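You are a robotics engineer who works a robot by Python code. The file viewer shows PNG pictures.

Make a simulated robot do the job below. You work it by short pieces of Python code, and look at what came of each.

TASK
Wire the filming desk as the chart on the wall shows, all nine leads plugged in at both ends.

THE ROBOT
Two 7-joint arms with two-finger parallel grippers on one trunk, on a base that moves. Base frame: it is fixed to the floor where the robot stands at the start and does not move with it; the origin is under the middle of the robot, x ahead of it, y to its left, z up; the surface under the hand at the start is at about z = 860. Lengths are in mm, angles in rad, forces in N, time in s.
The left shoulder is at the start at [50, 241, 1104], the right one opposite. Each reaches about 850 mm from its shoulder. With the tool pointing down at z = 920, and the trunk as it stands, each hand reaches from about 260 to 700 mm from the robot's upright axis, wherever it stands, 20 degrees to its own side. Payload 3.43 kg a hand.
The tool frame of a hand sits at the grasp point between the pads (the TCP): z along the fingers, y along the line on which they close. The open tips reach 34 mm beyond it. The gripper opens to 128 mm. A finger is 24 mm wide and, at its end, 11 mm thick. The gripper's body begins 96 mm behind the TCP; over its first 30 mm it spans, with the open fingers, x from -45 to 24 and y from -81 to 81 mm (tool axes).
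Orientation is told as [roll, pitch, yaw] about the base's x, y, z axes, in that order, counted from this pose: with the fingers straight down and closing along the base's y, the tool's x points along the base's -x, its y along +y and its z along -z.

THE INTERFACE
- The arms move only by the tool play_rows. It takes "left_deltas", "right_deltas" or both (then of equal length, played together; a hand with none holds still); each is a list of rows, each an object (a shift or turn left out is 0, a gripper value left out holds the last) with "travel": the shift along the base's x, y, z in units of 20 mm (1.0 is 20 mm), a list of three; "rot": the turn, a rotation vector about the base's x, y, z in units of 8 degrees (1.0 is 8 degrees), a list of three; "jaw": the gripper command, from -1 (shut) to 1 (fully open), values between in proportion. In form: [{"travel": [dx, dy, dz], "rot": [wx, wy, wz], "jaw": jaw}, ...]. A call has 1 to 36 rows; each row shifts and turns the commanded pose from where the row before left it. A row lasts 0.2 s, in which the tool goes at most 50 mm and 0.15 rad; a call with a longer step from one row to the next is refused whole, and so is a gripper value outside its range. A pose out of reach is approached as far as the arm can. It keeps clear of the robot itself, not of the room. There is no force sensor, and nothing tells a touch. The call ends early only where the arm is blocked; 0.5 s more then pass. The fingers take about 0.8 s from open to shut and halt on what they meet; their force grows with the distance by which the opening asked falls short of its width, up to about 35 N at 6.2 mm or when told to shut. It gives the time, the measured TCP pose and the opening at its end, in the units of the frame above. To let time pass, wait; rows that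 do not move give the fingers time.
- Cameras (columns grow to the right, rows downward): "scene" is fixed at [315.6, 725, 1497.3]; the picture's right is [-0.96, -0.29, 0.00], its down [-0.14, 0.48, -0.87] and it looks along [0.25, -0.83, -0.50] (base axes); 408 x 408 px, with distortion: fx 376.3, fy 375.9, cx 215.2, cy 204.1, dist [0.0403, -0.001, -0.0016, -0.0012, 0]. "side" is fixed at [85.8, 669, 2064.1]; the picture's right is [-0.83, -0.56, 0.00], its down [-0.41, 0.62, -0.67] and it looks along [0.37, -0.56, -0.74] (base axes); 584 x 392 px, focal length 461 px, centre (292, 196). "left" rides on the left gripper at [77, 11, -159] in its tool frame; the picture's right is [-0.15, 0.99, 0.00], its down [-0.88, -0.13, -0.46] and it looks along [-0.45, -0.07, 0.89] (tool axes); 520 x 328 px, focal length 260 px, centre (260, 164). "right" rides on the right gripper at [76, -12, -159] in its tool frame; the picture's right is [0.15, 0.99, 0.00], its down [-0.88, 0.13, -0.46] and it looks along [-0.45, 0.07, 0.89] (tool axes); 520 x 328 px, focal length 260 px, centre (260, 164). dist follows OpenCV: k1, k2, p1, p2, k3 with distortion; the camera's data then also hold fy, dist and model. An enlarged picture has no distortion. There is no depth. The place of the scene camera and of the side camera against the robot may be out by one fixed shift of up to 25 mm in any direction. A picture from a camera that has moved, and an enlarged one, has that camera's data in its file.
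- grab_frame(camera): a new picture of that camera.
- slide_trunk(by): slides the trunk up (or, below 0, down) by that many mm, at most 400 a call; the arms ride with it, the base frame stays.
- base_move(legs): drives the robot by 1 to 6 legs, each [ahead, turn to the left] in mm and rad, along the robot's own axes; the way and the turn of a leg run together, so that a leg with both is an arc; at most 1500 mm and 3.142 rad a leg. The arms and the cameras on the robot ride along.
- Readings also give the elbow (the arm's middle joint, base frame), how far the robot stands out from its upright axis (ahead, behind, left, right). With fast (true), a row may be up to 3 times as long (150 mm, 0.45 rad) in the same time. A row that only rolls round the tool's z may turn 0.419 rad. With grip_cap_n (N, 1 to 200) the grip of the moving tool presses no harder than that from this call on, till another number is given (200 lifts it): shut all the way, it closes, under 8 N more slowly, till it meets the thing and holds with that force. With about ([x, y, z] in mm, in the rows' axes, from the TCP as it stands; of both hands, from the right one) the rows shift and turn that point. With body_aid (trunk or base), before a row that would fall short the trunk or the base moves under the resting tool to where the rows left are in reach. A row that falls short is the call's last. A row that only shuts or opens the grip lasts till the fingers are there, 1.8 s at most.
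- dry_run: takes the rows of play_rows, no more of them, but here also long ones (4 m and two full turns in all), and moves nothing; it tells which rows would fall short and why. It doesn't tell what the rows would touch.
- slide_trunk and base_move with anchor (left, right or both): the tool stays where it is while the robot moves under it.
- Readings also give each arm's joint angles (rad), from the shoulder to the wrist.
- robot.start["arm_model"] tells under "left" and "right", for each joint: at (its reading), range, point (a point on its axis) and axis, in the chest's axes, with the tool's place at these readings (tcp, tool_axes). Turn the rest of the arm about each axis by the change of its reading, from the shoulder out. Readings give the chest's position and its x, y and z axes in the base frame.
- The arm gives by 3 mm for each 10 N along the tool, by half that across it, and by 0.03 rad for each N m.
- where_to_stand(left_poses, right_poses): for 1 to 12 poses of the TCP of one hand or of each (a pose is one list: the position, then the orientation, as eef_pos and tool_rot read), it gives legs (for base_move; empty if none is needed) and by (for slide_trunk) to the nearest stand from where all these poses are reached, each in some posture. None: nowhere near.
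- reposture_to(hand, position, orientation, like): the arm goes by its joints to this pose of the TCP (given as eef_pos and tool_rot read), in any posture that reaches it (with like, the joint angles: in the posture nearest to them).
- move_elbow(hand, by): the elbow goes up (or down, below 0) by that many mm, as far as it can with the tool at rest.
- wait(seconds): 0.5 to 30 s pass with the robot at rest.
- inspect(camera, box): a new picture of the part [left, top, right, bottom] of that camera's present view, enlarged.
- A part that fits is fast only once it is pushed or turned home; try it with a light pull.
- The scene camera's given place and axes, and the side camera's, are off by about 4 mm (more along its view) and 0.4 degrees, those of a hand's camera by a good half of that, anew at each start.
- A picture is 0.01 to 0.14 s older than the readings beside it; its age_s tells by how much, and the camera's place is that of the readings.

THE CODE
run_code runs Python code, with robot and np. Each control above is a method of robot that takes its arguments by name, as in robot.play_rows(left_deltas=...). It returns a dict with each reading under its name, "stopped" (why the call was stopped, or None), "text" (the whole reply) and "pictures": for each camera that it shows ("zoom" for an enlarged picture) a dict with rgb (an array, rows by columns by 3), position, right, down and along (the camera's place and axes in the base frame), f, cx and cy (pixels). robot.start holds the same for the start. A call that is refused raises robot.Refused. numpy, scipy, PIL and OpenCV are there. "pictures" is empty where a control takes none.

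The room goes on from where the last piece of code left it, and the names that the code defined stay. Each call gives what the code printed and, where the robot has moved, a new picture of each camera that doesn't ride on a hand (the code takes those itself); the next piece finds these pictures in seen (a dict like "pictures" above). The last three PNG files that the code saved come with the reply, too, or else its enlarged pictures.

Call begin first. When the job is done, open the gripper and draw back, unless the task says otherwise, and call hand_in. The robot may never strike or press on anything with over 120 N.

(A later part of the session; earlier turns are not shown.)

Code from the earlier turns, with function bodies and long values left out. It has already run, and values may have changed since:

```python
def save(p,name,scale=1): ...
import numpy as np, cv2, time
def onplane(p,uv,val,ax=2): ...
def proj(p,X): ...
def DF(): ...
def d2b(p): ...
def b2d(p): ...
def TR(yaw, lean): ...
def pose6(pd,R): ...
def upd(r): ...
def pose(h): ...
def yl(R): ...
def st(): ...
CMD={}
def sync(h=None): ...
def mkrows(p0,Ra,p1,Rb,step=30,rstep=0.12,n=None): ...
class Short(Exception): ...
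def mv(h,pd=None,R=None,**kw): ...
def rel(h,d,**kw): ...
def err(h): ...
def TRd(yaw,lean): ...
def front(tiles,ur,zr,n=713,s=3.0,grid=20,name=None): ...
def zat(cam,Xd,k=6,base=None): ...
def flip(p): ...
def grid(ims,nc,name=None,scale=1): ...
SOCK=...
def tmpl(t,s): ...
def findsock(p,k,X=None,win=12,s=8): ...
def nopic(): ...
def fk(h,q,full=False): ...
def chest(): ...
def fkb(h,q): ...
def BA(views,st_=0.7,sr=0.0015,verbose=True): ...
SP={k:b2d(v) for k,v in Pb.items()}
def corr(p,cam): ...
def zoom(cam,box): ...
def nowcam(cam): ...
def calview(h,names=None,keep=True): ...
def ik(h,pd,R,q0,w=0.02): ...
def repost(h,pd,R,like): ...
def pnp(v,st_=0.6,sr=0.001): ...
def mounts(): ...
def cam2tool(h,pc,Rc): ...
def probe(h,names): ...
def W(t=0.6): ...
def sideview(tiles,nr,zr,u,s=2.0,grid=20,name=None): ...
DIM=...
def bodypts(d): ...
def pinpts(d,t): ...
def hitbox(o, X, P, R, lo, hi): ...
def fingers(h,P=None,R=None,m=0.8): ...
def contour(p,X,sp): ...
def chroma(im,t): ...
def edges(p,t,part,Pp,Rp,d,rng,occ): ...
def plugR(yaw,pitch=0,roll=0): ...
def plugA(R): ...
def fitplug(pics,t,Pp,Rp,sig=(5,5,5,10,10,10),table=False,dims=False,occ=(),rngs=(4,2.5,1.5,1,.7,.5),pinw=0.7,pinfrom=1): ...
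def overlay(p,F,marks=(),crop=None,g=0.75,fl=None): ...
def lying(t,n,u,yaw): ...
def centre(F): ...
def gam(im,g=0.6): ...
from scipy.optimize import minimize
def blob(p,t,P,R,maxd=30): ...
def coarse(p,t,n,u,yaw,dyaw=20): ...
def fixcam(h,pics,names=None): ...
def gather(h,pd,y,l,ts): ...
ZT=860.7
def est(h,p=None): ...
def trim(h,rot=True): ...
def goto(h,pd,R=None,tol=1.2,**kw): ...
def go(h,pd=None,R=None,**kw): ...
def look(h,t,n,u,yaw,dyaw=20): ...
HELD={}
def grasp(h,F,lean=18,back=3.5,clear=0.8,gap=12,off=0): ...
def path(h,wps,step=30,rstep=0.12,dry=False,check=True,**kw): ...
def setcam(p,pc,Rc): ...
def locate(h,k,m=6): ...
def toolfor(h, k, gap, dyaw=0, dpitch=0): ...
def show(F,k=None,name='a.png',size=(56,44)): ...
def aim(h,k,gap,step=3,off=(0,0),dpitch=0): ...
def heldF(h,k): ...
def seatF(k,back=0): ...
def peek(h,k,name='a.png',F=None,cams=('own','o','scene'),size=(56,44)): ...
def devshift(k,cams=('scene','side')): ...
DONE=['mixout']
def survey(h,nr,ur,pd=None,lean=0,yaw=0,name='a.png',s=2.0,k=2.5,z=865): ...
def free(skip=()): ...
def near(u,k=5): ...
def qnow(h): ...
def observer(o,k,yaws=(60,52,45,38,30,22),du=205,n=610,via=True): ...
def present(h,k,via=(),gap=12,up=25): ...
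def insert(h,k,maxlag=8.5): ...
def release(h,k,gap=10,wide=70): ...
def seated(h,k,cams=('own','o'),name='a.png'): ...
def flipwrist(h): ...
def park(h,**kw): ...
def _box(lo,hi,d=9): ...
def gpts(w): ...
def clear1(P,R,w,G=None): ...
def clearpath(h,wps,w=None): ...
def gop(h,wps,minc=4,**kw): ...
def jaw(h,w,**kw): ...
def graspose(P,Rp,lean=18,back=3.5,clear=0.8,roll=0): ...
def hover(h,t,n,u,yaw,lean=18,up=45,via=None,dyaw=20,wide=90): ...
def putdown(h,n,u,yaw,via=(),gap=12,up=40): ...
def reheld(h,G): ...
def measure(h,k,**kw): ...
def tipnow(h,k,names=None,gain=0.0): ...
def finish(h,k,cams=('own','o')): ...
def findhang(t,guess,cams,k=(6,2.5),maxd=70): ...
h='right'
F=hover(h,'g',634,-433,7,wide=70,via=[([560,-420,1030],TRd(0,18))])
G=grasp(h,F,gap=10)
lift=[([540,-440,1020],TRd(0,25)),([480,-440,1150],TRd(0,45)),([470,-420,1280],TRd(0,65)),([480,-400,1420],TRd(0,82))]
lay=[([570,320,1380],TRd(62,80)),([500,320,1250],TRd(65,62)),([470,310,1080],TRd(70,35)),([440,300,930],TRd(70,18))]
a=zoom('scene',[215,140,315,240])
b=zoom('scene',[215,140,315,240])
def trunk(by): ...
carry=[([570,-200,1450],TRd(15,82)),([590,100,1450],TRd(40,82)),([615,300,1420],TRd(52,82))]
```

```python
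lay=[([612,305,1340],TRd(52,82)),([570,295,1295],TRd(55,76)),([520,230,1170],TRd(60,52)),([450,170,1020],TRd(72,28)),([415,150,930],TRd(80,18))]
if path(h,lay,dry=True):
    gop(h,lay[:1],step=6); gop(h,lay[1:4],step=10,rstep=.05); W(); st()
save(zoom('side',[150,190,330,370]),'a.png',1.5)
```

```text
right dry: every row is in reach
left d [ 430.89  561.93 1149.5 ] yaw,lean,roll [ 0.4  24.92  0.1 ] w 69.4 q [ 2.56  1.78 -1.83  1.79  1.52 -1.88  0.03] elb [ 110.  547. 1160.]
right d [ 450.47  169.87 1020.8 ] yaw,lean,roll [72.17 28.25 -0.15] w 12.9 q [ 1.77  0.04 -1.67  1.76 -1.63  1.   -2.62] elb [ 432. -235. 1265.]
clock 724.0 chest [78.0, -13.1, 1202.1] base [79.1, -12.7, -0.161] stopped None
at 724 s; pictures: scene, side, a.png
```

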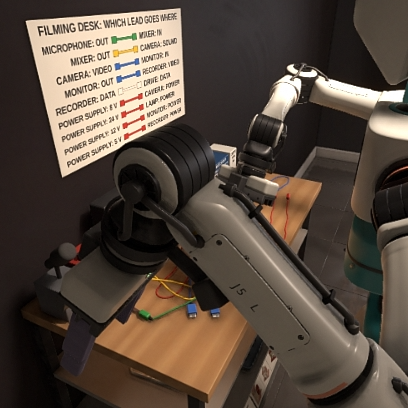

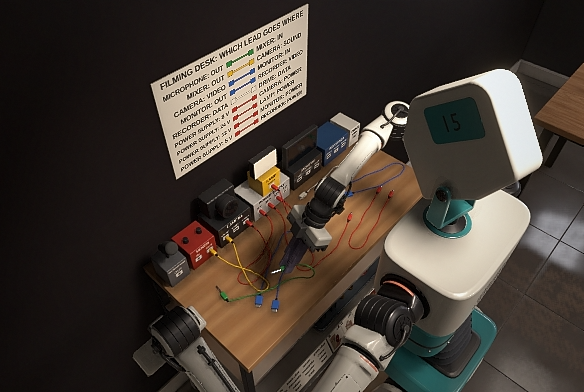

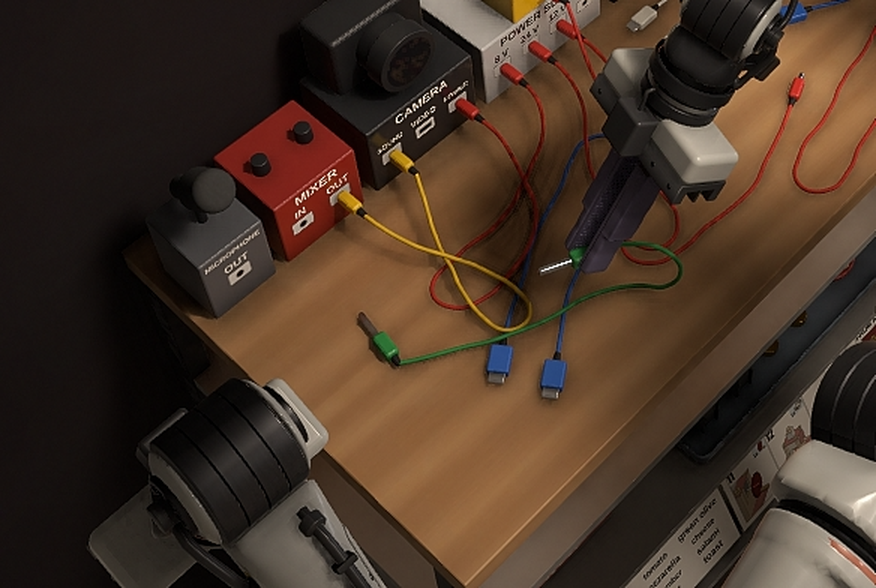

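```python
putdown(h,422,165,72,gap=12,up=60)
gop(h,[([500,50,1060],TRd(50,25)),([500,-340,1100],TRd(0,20))])
trunk(-60)
h='left'
go(h,[500,330,1080],TRd(0,15)); 
im=survey('left',(370,730),(40,410),pd=[480,280,1100],lean=4,s=2.0,name='a.png')
```

```text
at 742 s; pictures: scene, side, a.png
```

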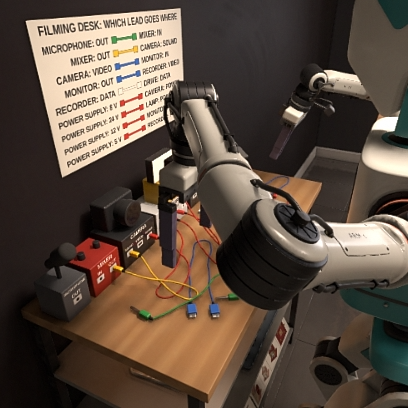

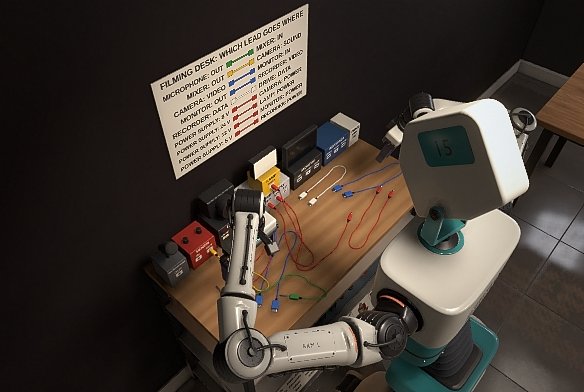

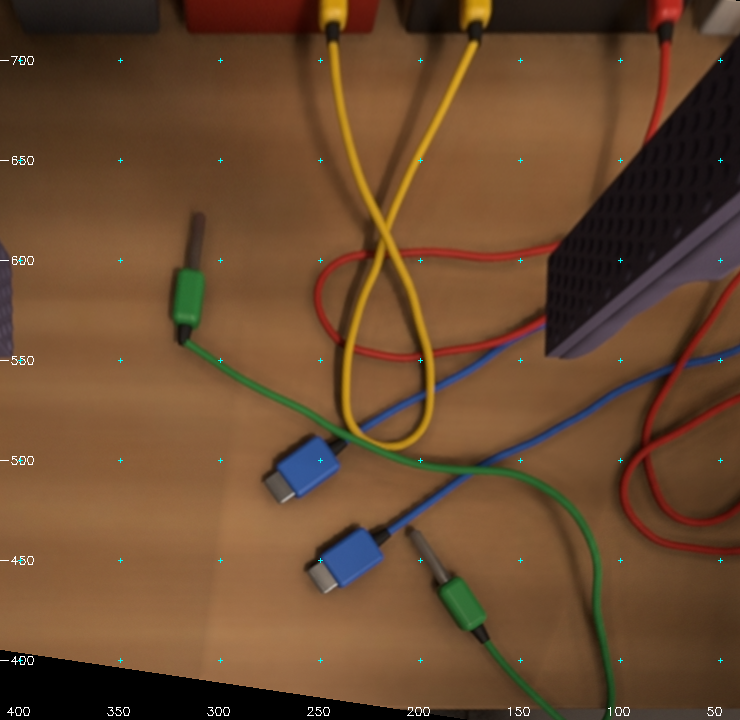

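```python
k='mic'
F=hover(h,'g',582,315,-7,lean=25,wide=70)
G=grasp(h,F,lean=25,gap=10); rel(h,[0,0,35],step=10)
pd,R=toolfor(h,k,-30); print('clearance when home',clear1(d2b(pd),R,13),clear1(d2b(pd+[-8,0,25]),R,24),clear1(d2b(pd+[-33,0,50]),R,70))
present(h,k)
observer('right',k,yaws=(56,50,45,38))
F=measure(h,k,sig=(1.5,.7,1.5,.3,1.5,1)); show(F,k,size=(60,44)); st()
```

```text
clearance at the grasp (24.8, 'desk') (4.8, 'desk')
left dry: every row is in reach
plug g [579.23 314.58 867.57] -7.8 iou 0.83 [(77, 0.11), (62, 0.07)]
down [-0.72 -0.44 -0.21]
width 12.8
in hand [-13.54  -0.92  39.39] [0.29 0.03 0.  ] [(17, 0.05), (41, 0.13)]
clearance when home (3.3, 'micb') (11.2, 'micb') (30.5, 'mich')
observer [599.37 164.51 950.66] 56 [ 1.67  0.1  -1.75  1.52 -1.87  0.76 -2.53]
tip-sock [-12.26  -2.39   0.29] ang [0.3  0.56 0.22] shift in hand [-0.37 -0.04  0.57] [-0.07 -0.57  0.19] [(2, np.float64(0.2)), (3, np.float64(0.2))] [(17, 0.11), (55, 0.09), (9, 0.08), (79, 0.04), (2, 0.38), (34, 0.07)]
left d [642.48 361.98 929.4 ] yaw,lean,roll [-0.01 24.98  0.47] w 12.8 q [ 1.97  1.07 -2.09  1.71  1.46 -1.03  0.67] elb [ 284.  504. 1198.]
right d [599.5  163.51 949.  ] yaw,lean,roll [56.   42.17 -0.17] w 127.5 q [ 1.67  0.1  -1.75  1.52 -1.87  0.76 -2.53] elb [ 440. -258. 1168.]
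clock 763.7 chest [77.9, -12.0, 1142.5] base [79.1, -12.7, -0.161] stopped None
at 764 s; pictures: scene, side, a.png
```

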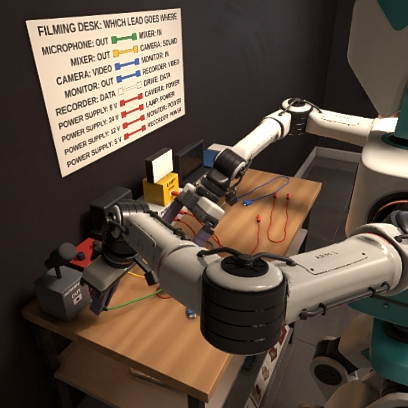

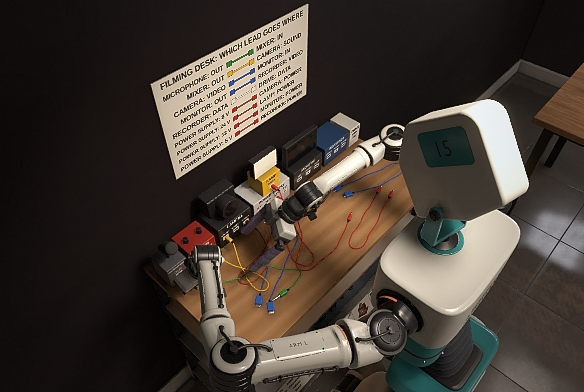

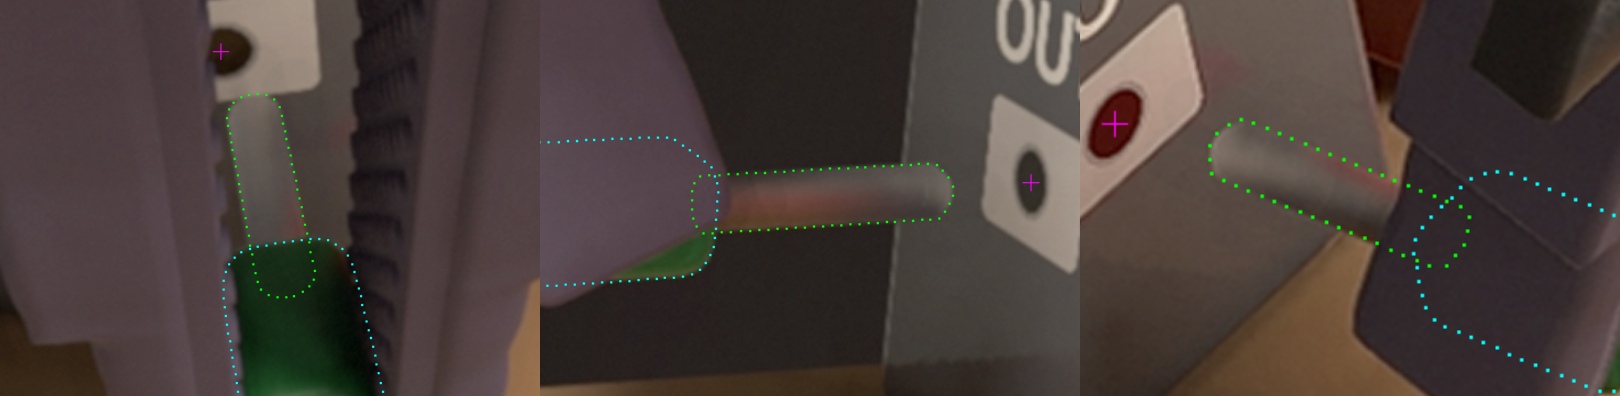

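```python
ok=finish(h,k)
```

```text
(-6.7 -0.2 1.2|0.5|2) (-3.1 -0.9 1.4|1.1|2) (-1.0 -1.6 0.3|0.4|2) (-3.4 -0.7 1.2|0.7|2) (-0.2 -0.1 -0.2|1.4|2) (0.7 -0.4 0.2|-0.7|2) (3.1 -0.0 0.1|-0.3|2) (5.6 -0.2 -0.2|-0.9|2) (7.9 -0.2 0.2|-1.6|2) (11.5 -0.2 0.2|-0.7|2) (13.9 -0.1 0.2|-1.4|2) (16.5 0.0 0.4|-1.9|2) (18.3 -0.2 0.3|-3.0|2) (19.3 -0.1 0.1|-4.8|2) (23.0 -0.1 0.3|-3.2|2) (26.0 -0.3 -0.3|-3.2|2) (30.1 -0.4 -0.3|-2.1|2) (29.8 -0.2 0.1|-4.4|2) (29.7 -0.2 -0.0|-6.4|2) (29.6 -0.1 0.3|1.4|2) (29.9 -0.3 -0.2|-0.2|2) home 29.72 of 29.9 holds
mic seat [-0.01 -0.17  0.16] [ 0.23 -1.02  0.95] [(71, 0.07), (72, 0.05)]
at 796 s; pictures: scene, side, a.png
```

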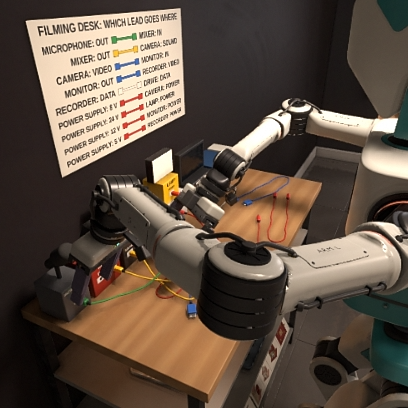

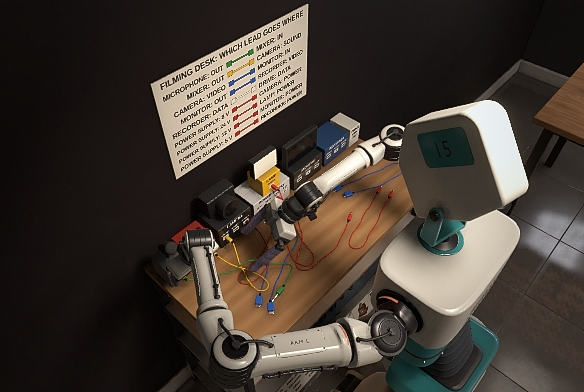

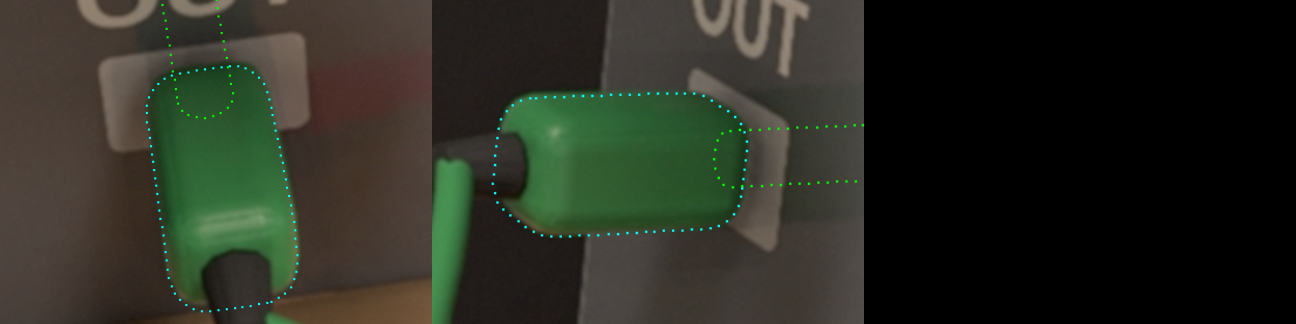

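```python
lib26=r'''
FID=globals().get('FID',{})
def findsock(p,k,X=None,win=None,s=8):
    X=SP[k] if X is None else X; win=win or (6 if k in FID else 10)
    T=FID[k] if k in FID else tmpl(SOCK[k][1],s); hw,hh=T.shape[1]/s/2+.5,T.shape[0]/s/2+.5
    ur=(X[1]-win-hw,X[1]+win+hw); zr=(X[2]-win-hh,X[2]+win+hh)
    im=front([p],ur,zr,n=X[0],s=s,grid=0); g=im.astype(np.float32).mean(-1)
    if k in FID: g=cv2.GaussianBlur(g,(0,0),2)
    m=cv2.matchTemplate(g,T,cv2.TM_CCOEFF_NORMED); _,sc,_,(x,y)=cv2.minMaxLoc(m); fx,fy=float(x),float(y)
    if 0<x<m.shape[1]-1 and 0<y<m.shape[0]-1:
        fx+=.5*(m[y,x-1]-m[y,x+1])/(m[y,x-1]-2*m[y,x]+m[y,x+1]); fy+=.5*(m[y-1,x]-m[y+1,x])/(m[y-1,x]-2*m[y,x]+m[y+1,x])
    else: sc=0
    Y=np.array([X[0],ur[1]-(fx+T.shape[1]/2)/s,zr[1]-(fy+T.shape[0]/2)/s]); return sc,Y,proj(p,d2b(Y)),im
def near(u,k=5):
    c=[s for s in free() if s!='lamp']+[f for f in FID if f[1:] in DONE]
    return sorted(c,key=lambda s:abs(SP[s][1]-u))[:k]
def mkfid(h,ks):
    v=calview(h,[s for s in free()]+list(FID),keep=False); pc,Rc,x,mm=pnp(v); print(list(v['obs']),round(mm,1)); ims=[]
    for k in ks:
        X=SP[k]+[0,0,17]; z=setcam(zat(h,X,5),pc,Rc); im=front([z],(X[1]-14,X[1]+14),(X[2]-6,X[2]+6),n=X[0],s=8,grid=0)
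        FID['T'+k]=cv2.GaussianBlur(im.astype(np.float32).mean(-1),(0,0),2); SP['T'+k]=X; ims.append(im)
    return ims
'''
exec(lib26)
park('right'); jaw('left',128)
ims=[]
go('right',[570,-370,960],TRd(0,35)); W(); ims+=mkfid('right',['recvid','recpow','recdat','drive'])
go('right',[570,-200,960],TRd(0,35)); W(); ims+=mkfid('right',['monin','monpow','monout','v5'])
park('right')
go('left',[570,210,975],TRd(0,35)); W(); ims+=mkfid('left',['mixin','mixout','camsnd','camvid'])
go('left',[560,70,980],TRd(0,35)); W(); ims+=mkfid('left',['campow','v8'])
go('left',[570,320,975],TRd(0,35)); W(); ims+=mkfid('left',['mic'])
grid(ims,5,'b.png',.8)
im=survey('left',(370,730),(40,410),pd=[480,280,1100],lean=4,s=2.0,name='a.png')
```

```text
['v5', 'recvid', 'recpow', 'recdat'] 0.2
['camvid', 'v5', 'monin', 'monpow', 'monout', 'recdat', 'drive', 'Trecdat'] 2.3
['mixin', 'camvid'] 0.4
['mixin', 'camvid', 'monin', 'monpow', 'monout', 'Tmonpow', 'Tmonout', 'Tmixin', 'Tcamvid'] 2.2
['mixin', 'Tmixin', 'Tmixout', 'Tv8'] 0.8
at 817 s; pictures: scene, side, b.png, a.png
```

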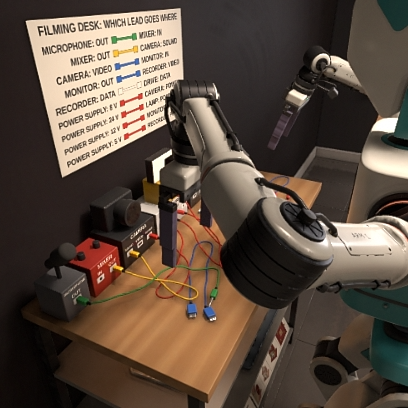

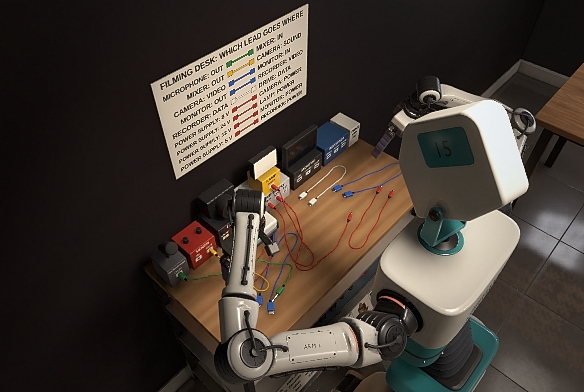

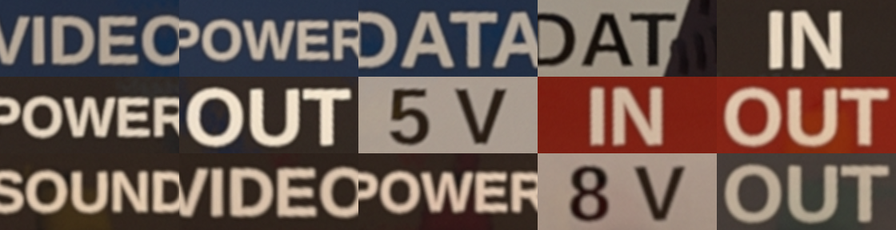

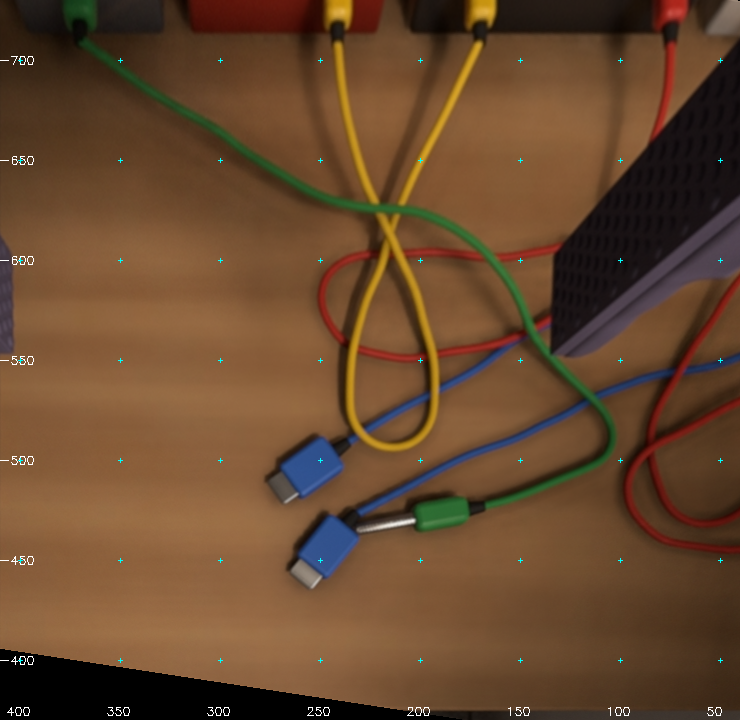

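```python
FID.pop('Tdrive'); h='left'; k='mixin'
flipwrist('left')
F=hover(h,'g',473,189,98,wide=60,via=[([500,200,1050],TRd(50,18))])
save(overlay(F['pic'],F,crop=(F['P'],(70,60))),'b.png',.7)
G=grasp(h,F,gap=8); rel(h,[0,0,45],step=10)
gop(h,[([450,260,1040],TRd(60,18)),([490,340,1040],TRd(10,18)),([570,300,980],TRd(0,18))],step=14,rstep=.07); W()
save(zoom('side',[150,190,330,370]),'a.png',1.5)
```

```text
[ 2.28  1.38 -1.75  2.34  1.26 -0.71  0.76]
[ 2.21  1.36 -1.68  2.33 -1.88  0.73 -2.39]
clearance at the grasp (24.8, 'desk') (4.8, 'desk')
left dry: every row is in reach
plug g [474.07 191.01 867.59] 100.3 iou 0.84 [(76, 0.19), (72, 0.07)]
down [-1.74  1.43  1.22]
width 12.8
in hand [-15.37  -0.63  36.84] [-0.22 -0.03 -0.01] [(15, 0.11), (62, 0.14)]
at 847 s; pictures: scene, side, b.png, a.png
```

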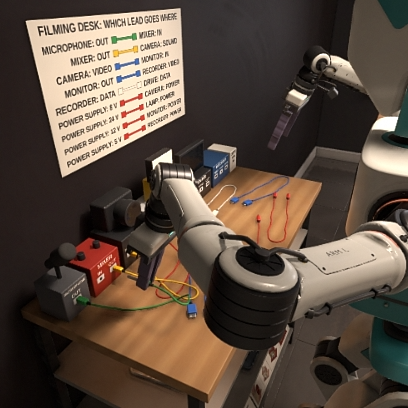

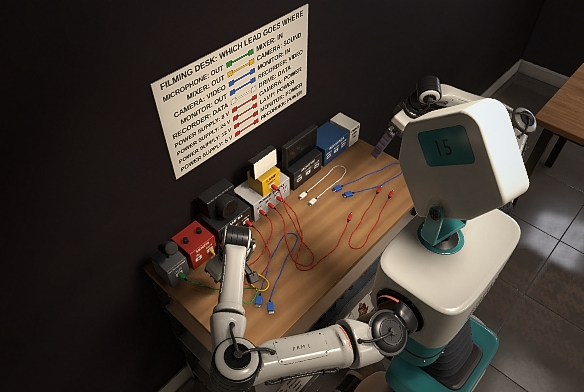

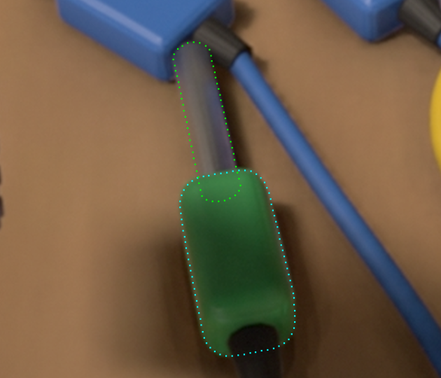

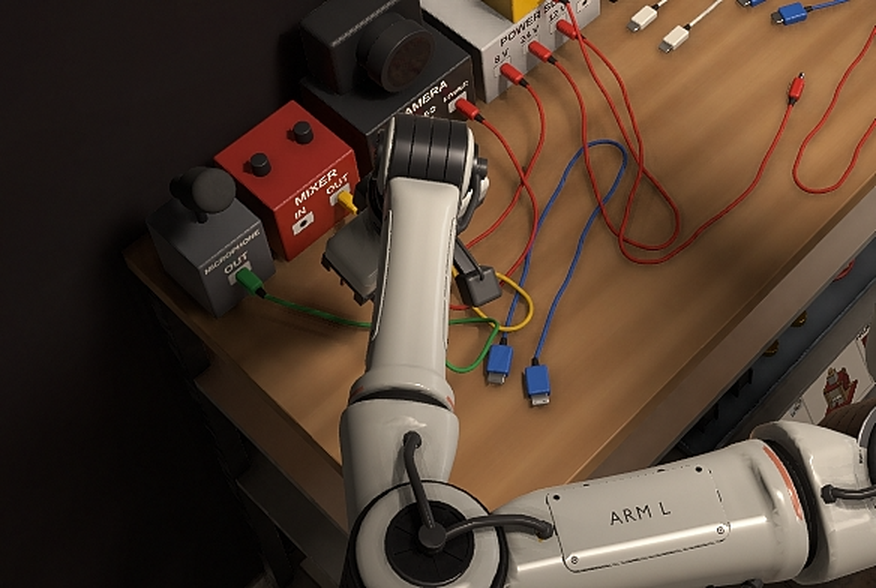

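```python
pd,R=toolfor(h,k,-30); print('clearance when home',clear1(d2b(pd),R,13))
go(h,[560,320,975],TRd(0,18)); W()
z=zat(h,[575,320,865],1.5); save(flip(z),'a.png',1.6)
```

```text
clearance when home (-3.0, 'mich')
at 849 s; pictures: scene, side, a.png
```

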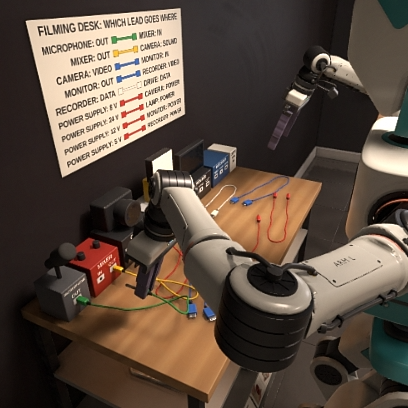

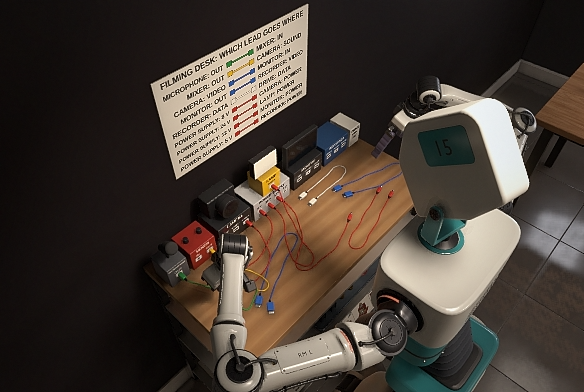

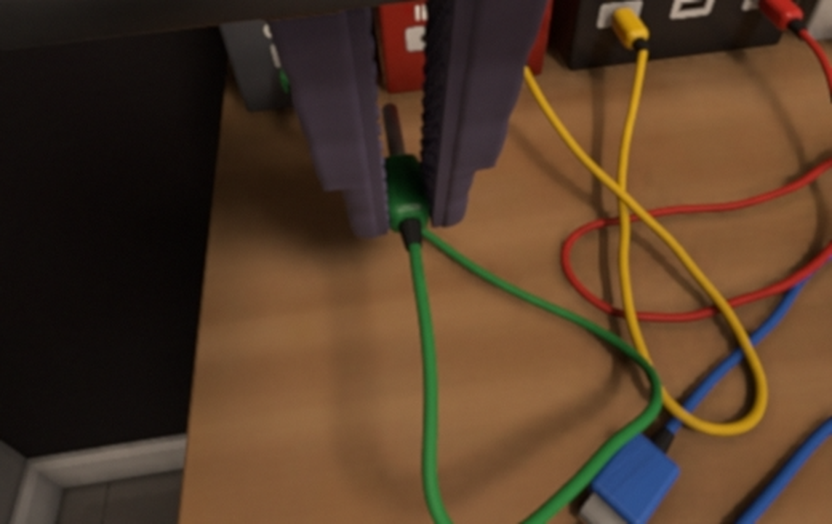

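```python
putdown(h,555,358,0,gap=12,up=45)
F=hover(h,'g',555,358,0,lean=26,wide=60,dyaw=50)
G=grasp(h,F,lean=26,gap=10); rel(h,[0,0,45],step=10)
pd,R=toolfor(h,k,-30); print('clearance when home',clear1(d2b(pd),R,13),clear1(d2b(pd+[-8,0,25]),R,24),clear1(d2b(pd+[-33,0,50]),R,70))
present(h,k,via=[([560,300,970],TRd(0,26))])
observer('right',k,yaws=(56,50,45,38))
F=measure(h,k,sig=(1.5,.7,1.5,.3,1.5,1)); show(F,k,size=(60,44))
```

```text
clearance at the grasp (24.8, 'desk') (4.8, 'desk')
left dry: every row is in reach
plug g [554.03 358.62 867.61] -0.3 iou 0.82 [(76, 0.05), (61, 0.1)]
down [-0.65  1.16  0.91]
width 13.1
in hand [-13.64  -0.63  40.8 ] [ 1.53 -0.1  -0.  ] [(20, 0.05), (49, 0.11)]
clearance when home (3.9, 'mix') (11.7, 'mix') (27.0, 'mich')
observer [599.37  91.57 950.7 ] 56 [ 1.66  0.33 -1.72  1.7  -1.86  0.78 -2.6 ]
tip-sock [-11.03  -1.82   0.5 ] ang [-0.47 -0.02  0.04] shift in hand [ 0.43 -0.14 -0.15] [-0.05 -0.25 -0.54] [(3, np.float64(1.0)), (6, np.float64(1.7))] [(18, 0.25), (53, 0.13), (16, 0.03), (88, 0.06), (1, 0.47), (50, 0.07)]
at 874 s; pictures: scene, side, a.png
```

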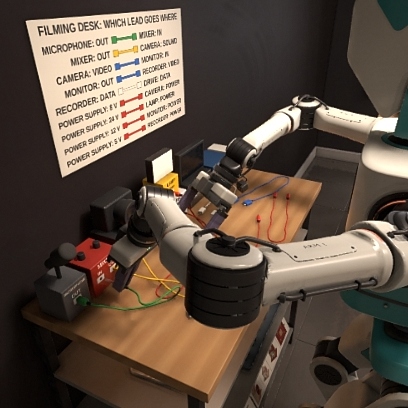

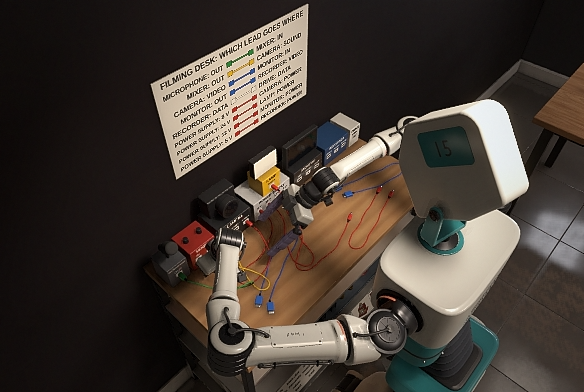

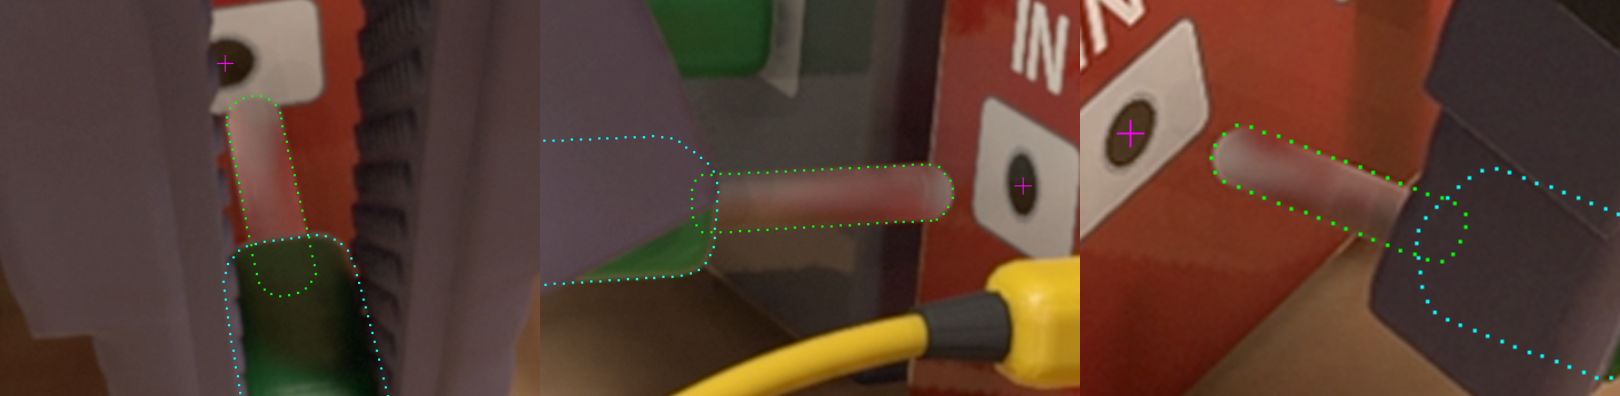

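```python
if finish(h,k):
    park('right'); park('left')
    im=survey('right',(370,730),(-520,-50),pd=[500,-290,1140],lean=4,s=2.3,name='b.png')
```

```text
(-6.1 1.1 -1.3|0.9|3) (-4.1 0.6 -1.2|0.1|4 !2.4) (-1.3 -0.4 -0.4|0.2|4 !2.4) (1.2 -1.2 0.5|-0.3|4 !2.3) (3.3 0.1 0.4|-0.4|4 !2.3) (5.8 -0.1 0.1|-0.9|4 !2.6) (9.3 0.1 0.1|-0.5|4 !2.4) (11.5 0.1 0.1|-1.3|4 !2.3) (14.4 0.1 0.1|-1.2|4 !2.6) (17.1 0.1 0.1|-1.6|4 !2.6) (18.2 0.1 0.1|-3.4|4 !2.7) (19.1 0.1 0.1|-5.3|4 !2.7) (22.5 0.1 -0.0|-4.0|4 !2.6) (25.1 0.1 0.0|-4.4|4 !2.8) (26.5 0.1 -0.0|-5.0|4 !2.7) (29.2 0.1 -0.0|-4.3|4 !2.8) (30.0 0.0 0.0|-5.5|4 !2.7) (29.9 0.0 -0.0|-7.4|4 !2.7) (30.0 -0.0 0.1|1.5|4 !2.9) (30.0 -0.0 0.1|-0.5|4 !2.9) home 29.87 of 29.9 holds
mixin seat [-0.4   0.07  0.15] [-0.11 -0.62 -0.51] [(72, 0.08), (72, 0.1)]
at 915 s; pictures: scene, side, a.png, b.png
```

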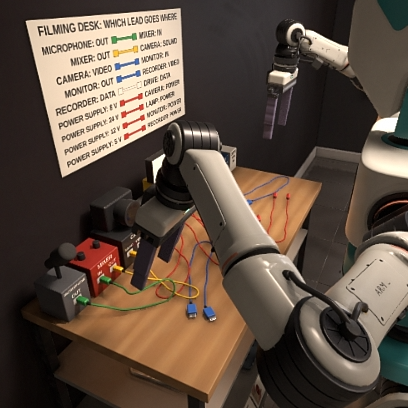

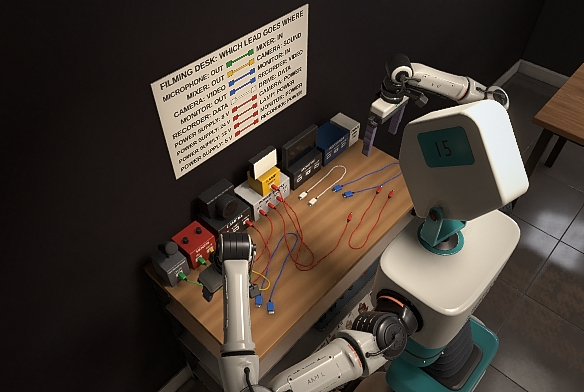

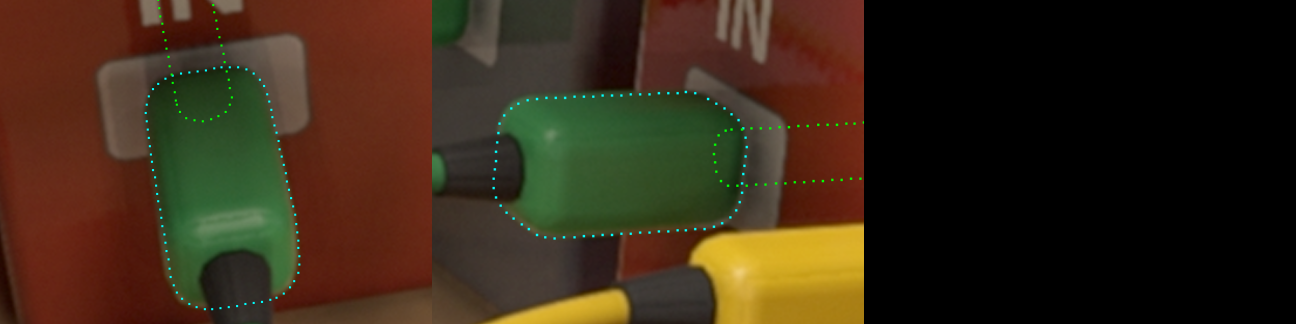

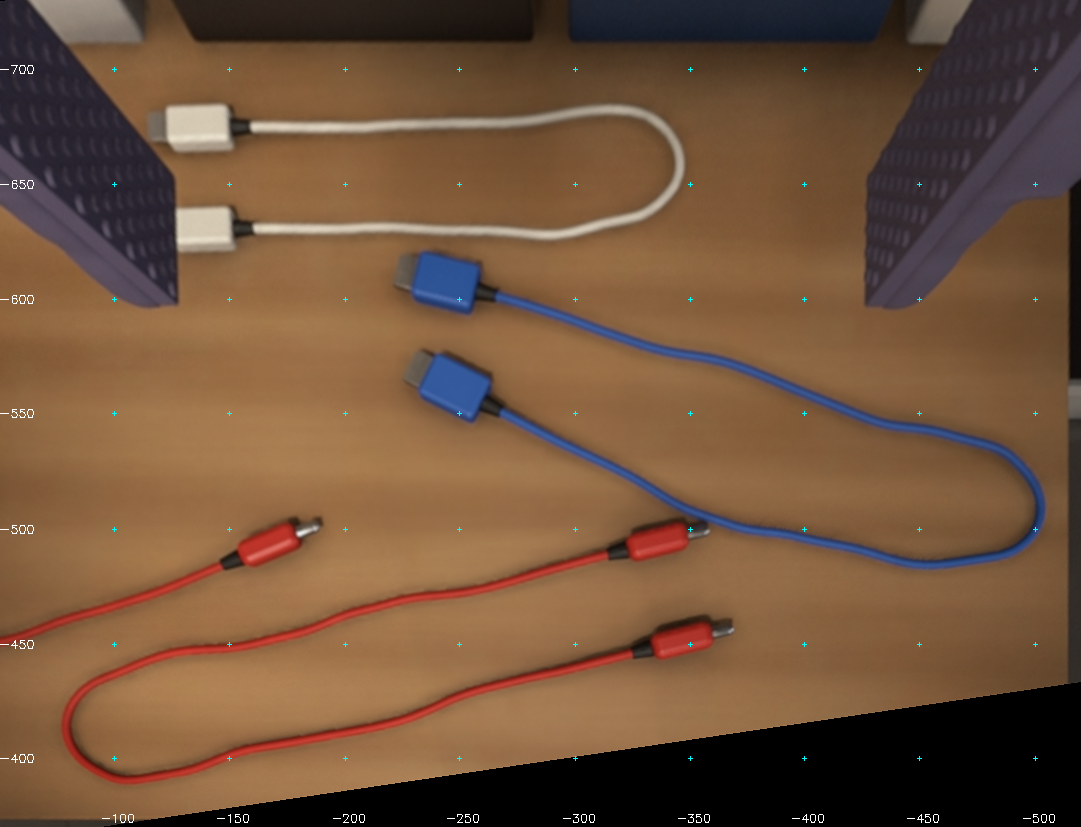

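```python
h='right'
trunk(-40)
flipwrist(h); jaw(h,0)
R=TRd(0,3); z0=ZT+1.0+34*np.cos(np.radians(3))+12*np.sin(np.radians(3))
wps=[([600,-312,1020],R),([654,-312,z0+25],R)]
if path(h,wps+[([654,-312,z0],R),([636,-492,z0],R)],dry=True):
    gop(h,wps); W(); trim(h); goto(h,np.array([654,-312,z0+8]),R); trim(h); mv(h,[654,-312,z0+2],R,step=3); W(); trim(h,False); mv(h,[654,-312,z0],R,step=3); W(); print(b2d(est(h)[0]))
    for u,n in [(-350,652),(-400,648),(-445,643),(-490,638)]:
        mv(h,[n,u,z0],R,step=8); W(.5); P=b2d(est(h)[0]); print(P); CMD[h]=(CMD[h][0]+[0,0,.6*(P[2]-z0)],CMD[h][1])
    rel(h,[0,4,0]); rel(h,[0,0,50],step=10); go(h,[580,-420,1020],TRd(0,10))
    im=survey('right',(420,730),(-530,-180),pd=[520,-380,1100],lean=4,s=2.3,name='a.png')
```

```text
[ 2.11  1.3  -1.44  2.24 -1.74  0.84 -2.47]
[ 2.03  1.29 -1.36  2.24  1.38 -0.85  0.69]
right dry: every row is in reach
[ 652.89 -312.34  896.08]
[ 650.56 -349.18  895.56]
[ 646.69 -401.02  896.22]
[ 642.   -446.36  896.26]
[ 636.68 -490.32  895.5 ]
at 951 s; pictures: scene, side, a.png
```

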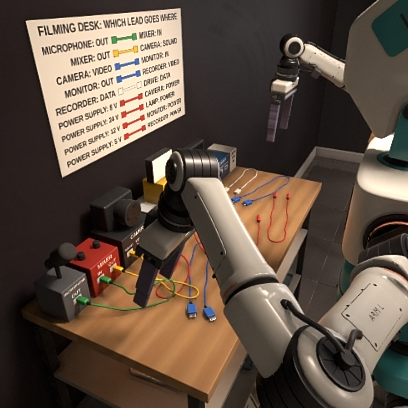

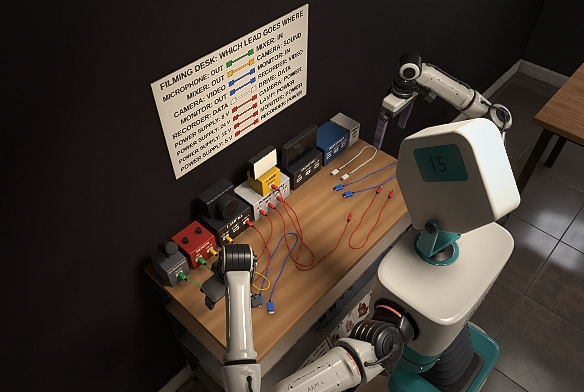

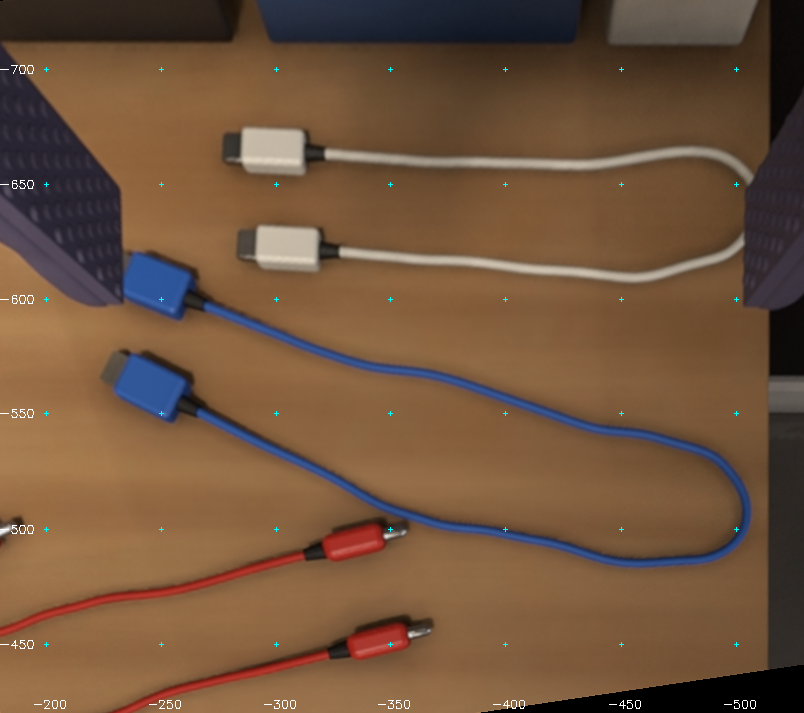

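```python
lib27=r'''
def obsat(o,pd,yaw,lean=42,via=None):
    sg=1 if o=='right' else -1; jaw(o,128)
    wps=(via if via is not None else [([520,-sg*100,1100],TRd(yaw*.4,30)),([min(pd[0],560),pd[1]-sg*20,1060],TRd(yaw*.8,38))])+[(pd,TRd(yaw,lean))]
    if not path(o,wps,dry=True): return False
    gop(o,wps); W(.5); trim(o); return True
'''
exec(lib27)
k='drive'
F=hover(h,'w',664,-299,87,wide=40,via=[([600,-330,1020],TRd(60,18))])
save(overlay(F['pic'],F,crop=(F['P'],(70,60))),'b.png',.6)
G=grasp(h,F,gap=9); rel(h,[-5,0,40],step=10)
present(h,k,via=[([630,-400,975],TRd(45,18))])
obsat('left',[600,-220,970],-62)
F=measure(h,k); show(F,k); st()
```

```text
clearance at the grasp (16.3, 'rec') (4.8, 'desk')
right dry: every row is in reach
plug w [ 664.23 -290.97  865.64] 89.7 iou 0.35 [(52, 0.22), (0, None)]
down [ 1.54 -0.01 -0.49]
width 15.0
in hand [-13.51  -0.88  37.88] [-0.66  0.    0.  ] [(11, 0.05), (0, None)]
left dry: every row is in reach
tip-sock [-12.65  -0.82   3.6 ] ang [-0.06  0.32 -0.04] shift in hand [-0.49 -0.01  3.36] [ 0.03 -0.02 -0.  ] [(4, np.float64(0.6)), (6, np.float64(0.6))] [(1, 1.12), (17, 0.01), (0, None), (10, 0.41), (0, None), (8, 0.39)]
left d [ 599.63 -220.8   972.1 ] yaw,lean,roll [-61.89  42.17  -0.21] w 128.0 q [ 1.8  -0.05 -1.71  1.28 -1.53  0.78 -2.81] elb [ 429.  205. 1165.]
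right d [ 667.65 -473.17  931.7 ] yaw,lean,roll [ 0.62 18.39 -0.38] w 15.0 q [ 1.78  1.05 -1.71  1.23  1.59 -1.33  0.16] elb [ 292. -503. 1129.]
clock 976.1 chest [78.8, -12.4, 1098.1] base [79.1, -12.7, -0.161] stopped None
at 976 s; pictures: scene, side, b.png, a.png
```

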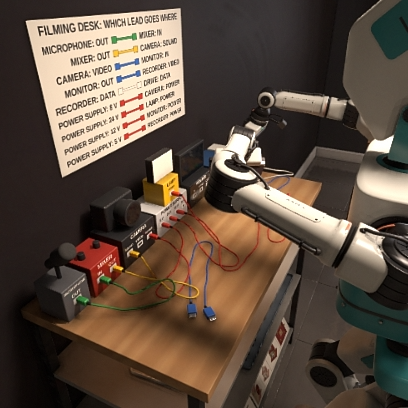

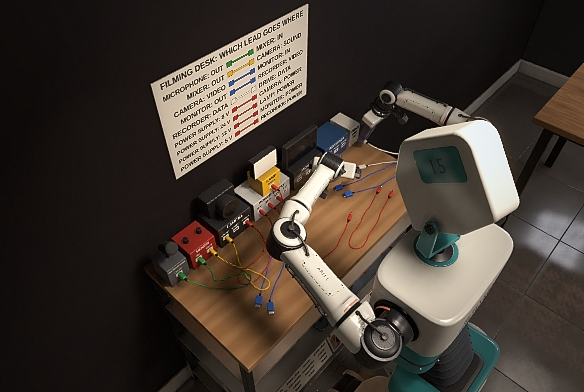

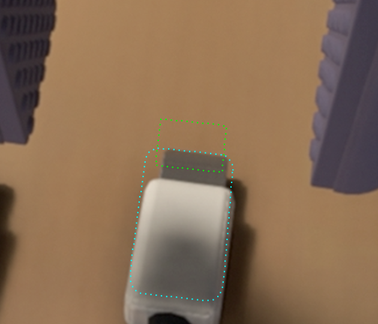

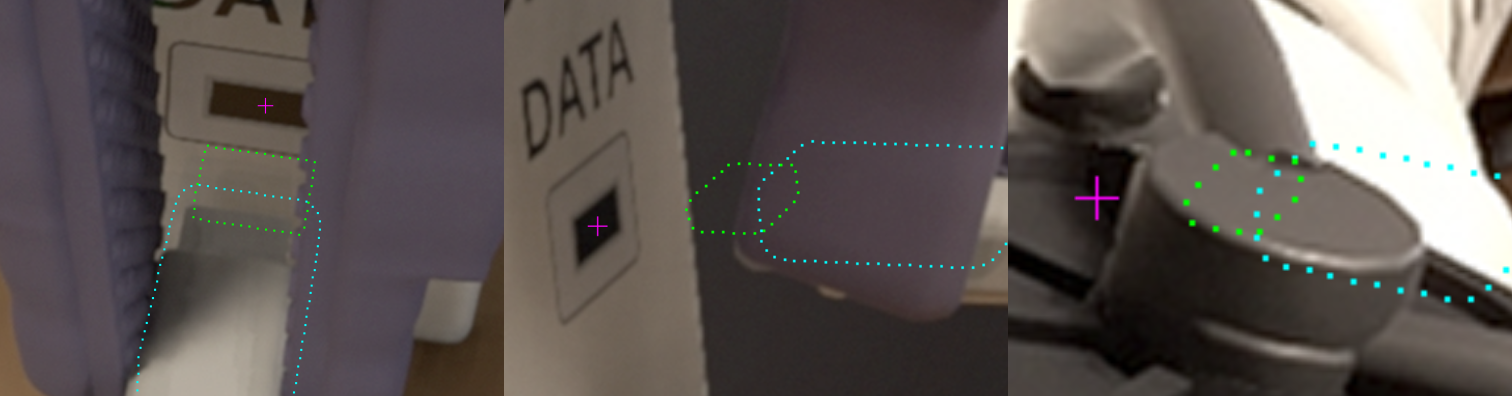

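```python
HELD[h]['P']=HELD[h]['P']+HELD[h]['R']@np.array([-7.5,0,-3.3])
im=survey('left',(480,730),(-540,-250),s=2.6,name='a.png',k=4)
save(flip(nowcam('right')),'b.png',1.4)
```

```text
at 976 s; pictures: a.png, b.png
```

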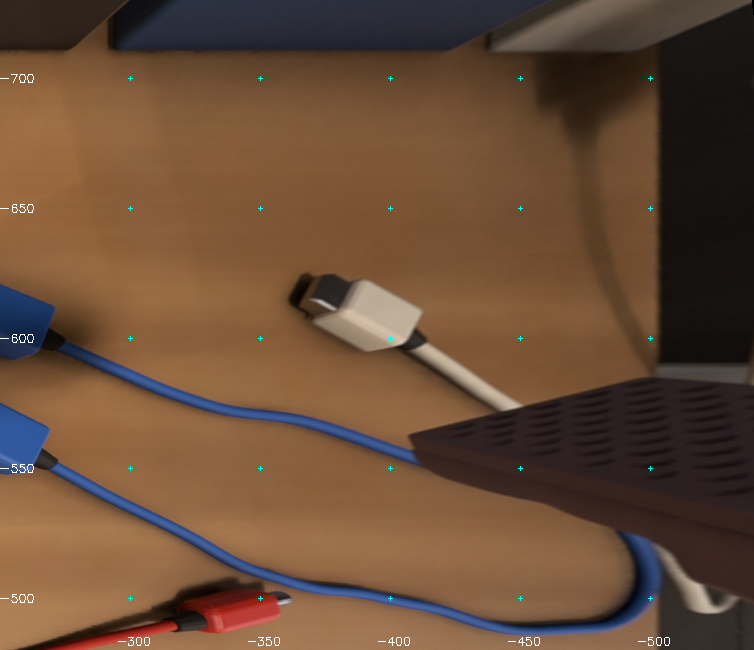

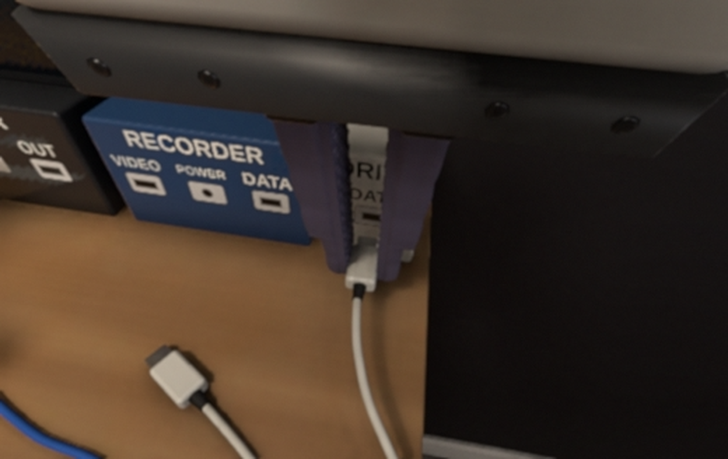

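```python
lib28=r'''
_chroma0=globals().get('_chroma0',chroma)
def chroma(im,t):
    if t!='w': return _chroma0(im,t)
    im=im.astype(np.float32)+4; s=im.sum(-1); r,g,b=im[...,0]/s,im[...,1]/s,im[...,2]/s
    return np.minimum(np.minimum((0.17-(r-b))/0.05,(s/3-42)/12),(g-b+0.005)/0.01)
def coarse(p,t,n,u,yaw,dyaw=20):
    P,R=lying(t,n,u,yaw); b=blob(p,t,P,R)
    if b is None: return None
    m,cen=b; c=b2d(onplane(p,cen,ZT+DIM[t][2]/2)); Ms=[bodypts(DIM[t])]+([pinpts(DIM[t],t)] if t=='w' else [])
    def iou(x):
        P,R=lying(t,*x); s=np.zeros_like(m)
        for M in Ms: cv2.fillConvexPoly(s,cv2.convexHull(((proj(p,P+M@R.T)-.5)*16).astype(np.int32)),1,shift=4)
        return (s&m).sum()/(s|m).sum()
    bk=3 if t=='w' else 0
    xs=[np.array([c[0]-bk*np.cos(np.radians(y)),c[1]-bk*np.sin(np.radians(y)),y]) for y in np.arange(yaw-dyaw,yaw+dyaw+1,2.)]; x=max(xs,key=iou)
    s=minimize(lambda x:-iou(x),x,method='Nelder-Mead',options=dict(initial_simplex=np.vstack([x,x+np.diag([1.5,1.5,3])]),xatol=.1,fatol=1e-3)); return (*s.x,-s.fun)
'''
exec(lib28)
putdown(h,660,-442,10,via=[([645,-450,930],None)],gap=10,up=45)
F=hover(h,'w',660,-442,10,wide=60,dyaw=40)
save(overlay(F['pic'],F,crop=(F['P'],(70,60))),'b.png',.7)
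```

```text
clearance at the grasp (24.8, 'desk') (4.8, 'desk')
right dry: every row is in reach
plug w [ 664.75 -439.99  865.7 ] 34.5 iou 0.87 [(67, 0.1), (35, 0.04)]
at 984 s; pictures: scene, side, b.png
```

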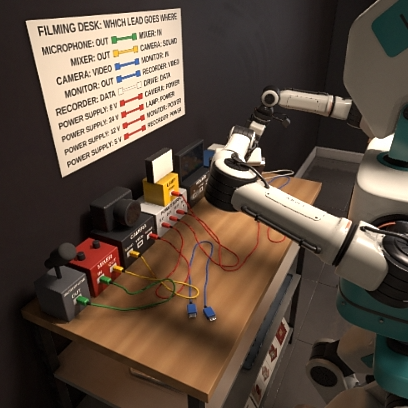

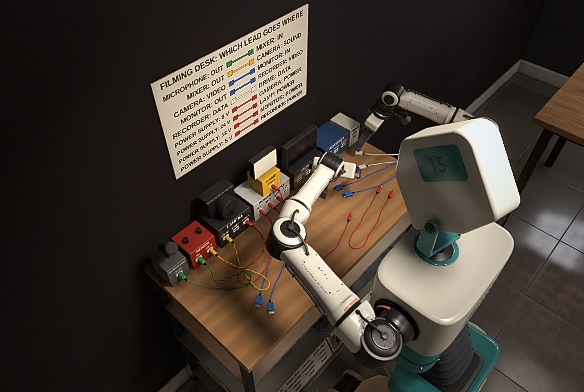

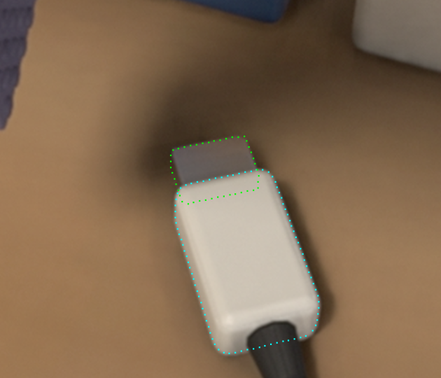

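```python
pd,R=graspose(F['P'],F['R']); print(clear1(d2b(pd+[0,0,15]),R,26))
G=grasp(h,F,gap=9,clear=0.6); save(overlay(G['pic'],G,crop=(G['P'],(60,50))),'b.png',.7); rel(h,[-8,0,40],step=10)
present(h,k)
F=measure(h,k,others=('o',)); show(F,k)
```

```text
(19.8, 'desk')
down [1.61 0.59 1.1 ]
width 14.8
in hand [-11.27  -0.13  38.05] [-0.38  0.13 -0.  ] [(13, 0.11), (23, 0.09)]
tip-sock [-10.81   0.22   0.38] ang [ 0.72  0.6  -0.41] shift in hand [ 0.55  0.15 -0.6 ] [-0.11 -0.48  0.32] [(4, np.float64(0.9)), (5, np.float64(0.5))] [(10, 0.18), (24, 0.04), (17, 0.05), (25, 0.15)]
at 997 s; pictures: scene, side, b.png, a.png
```

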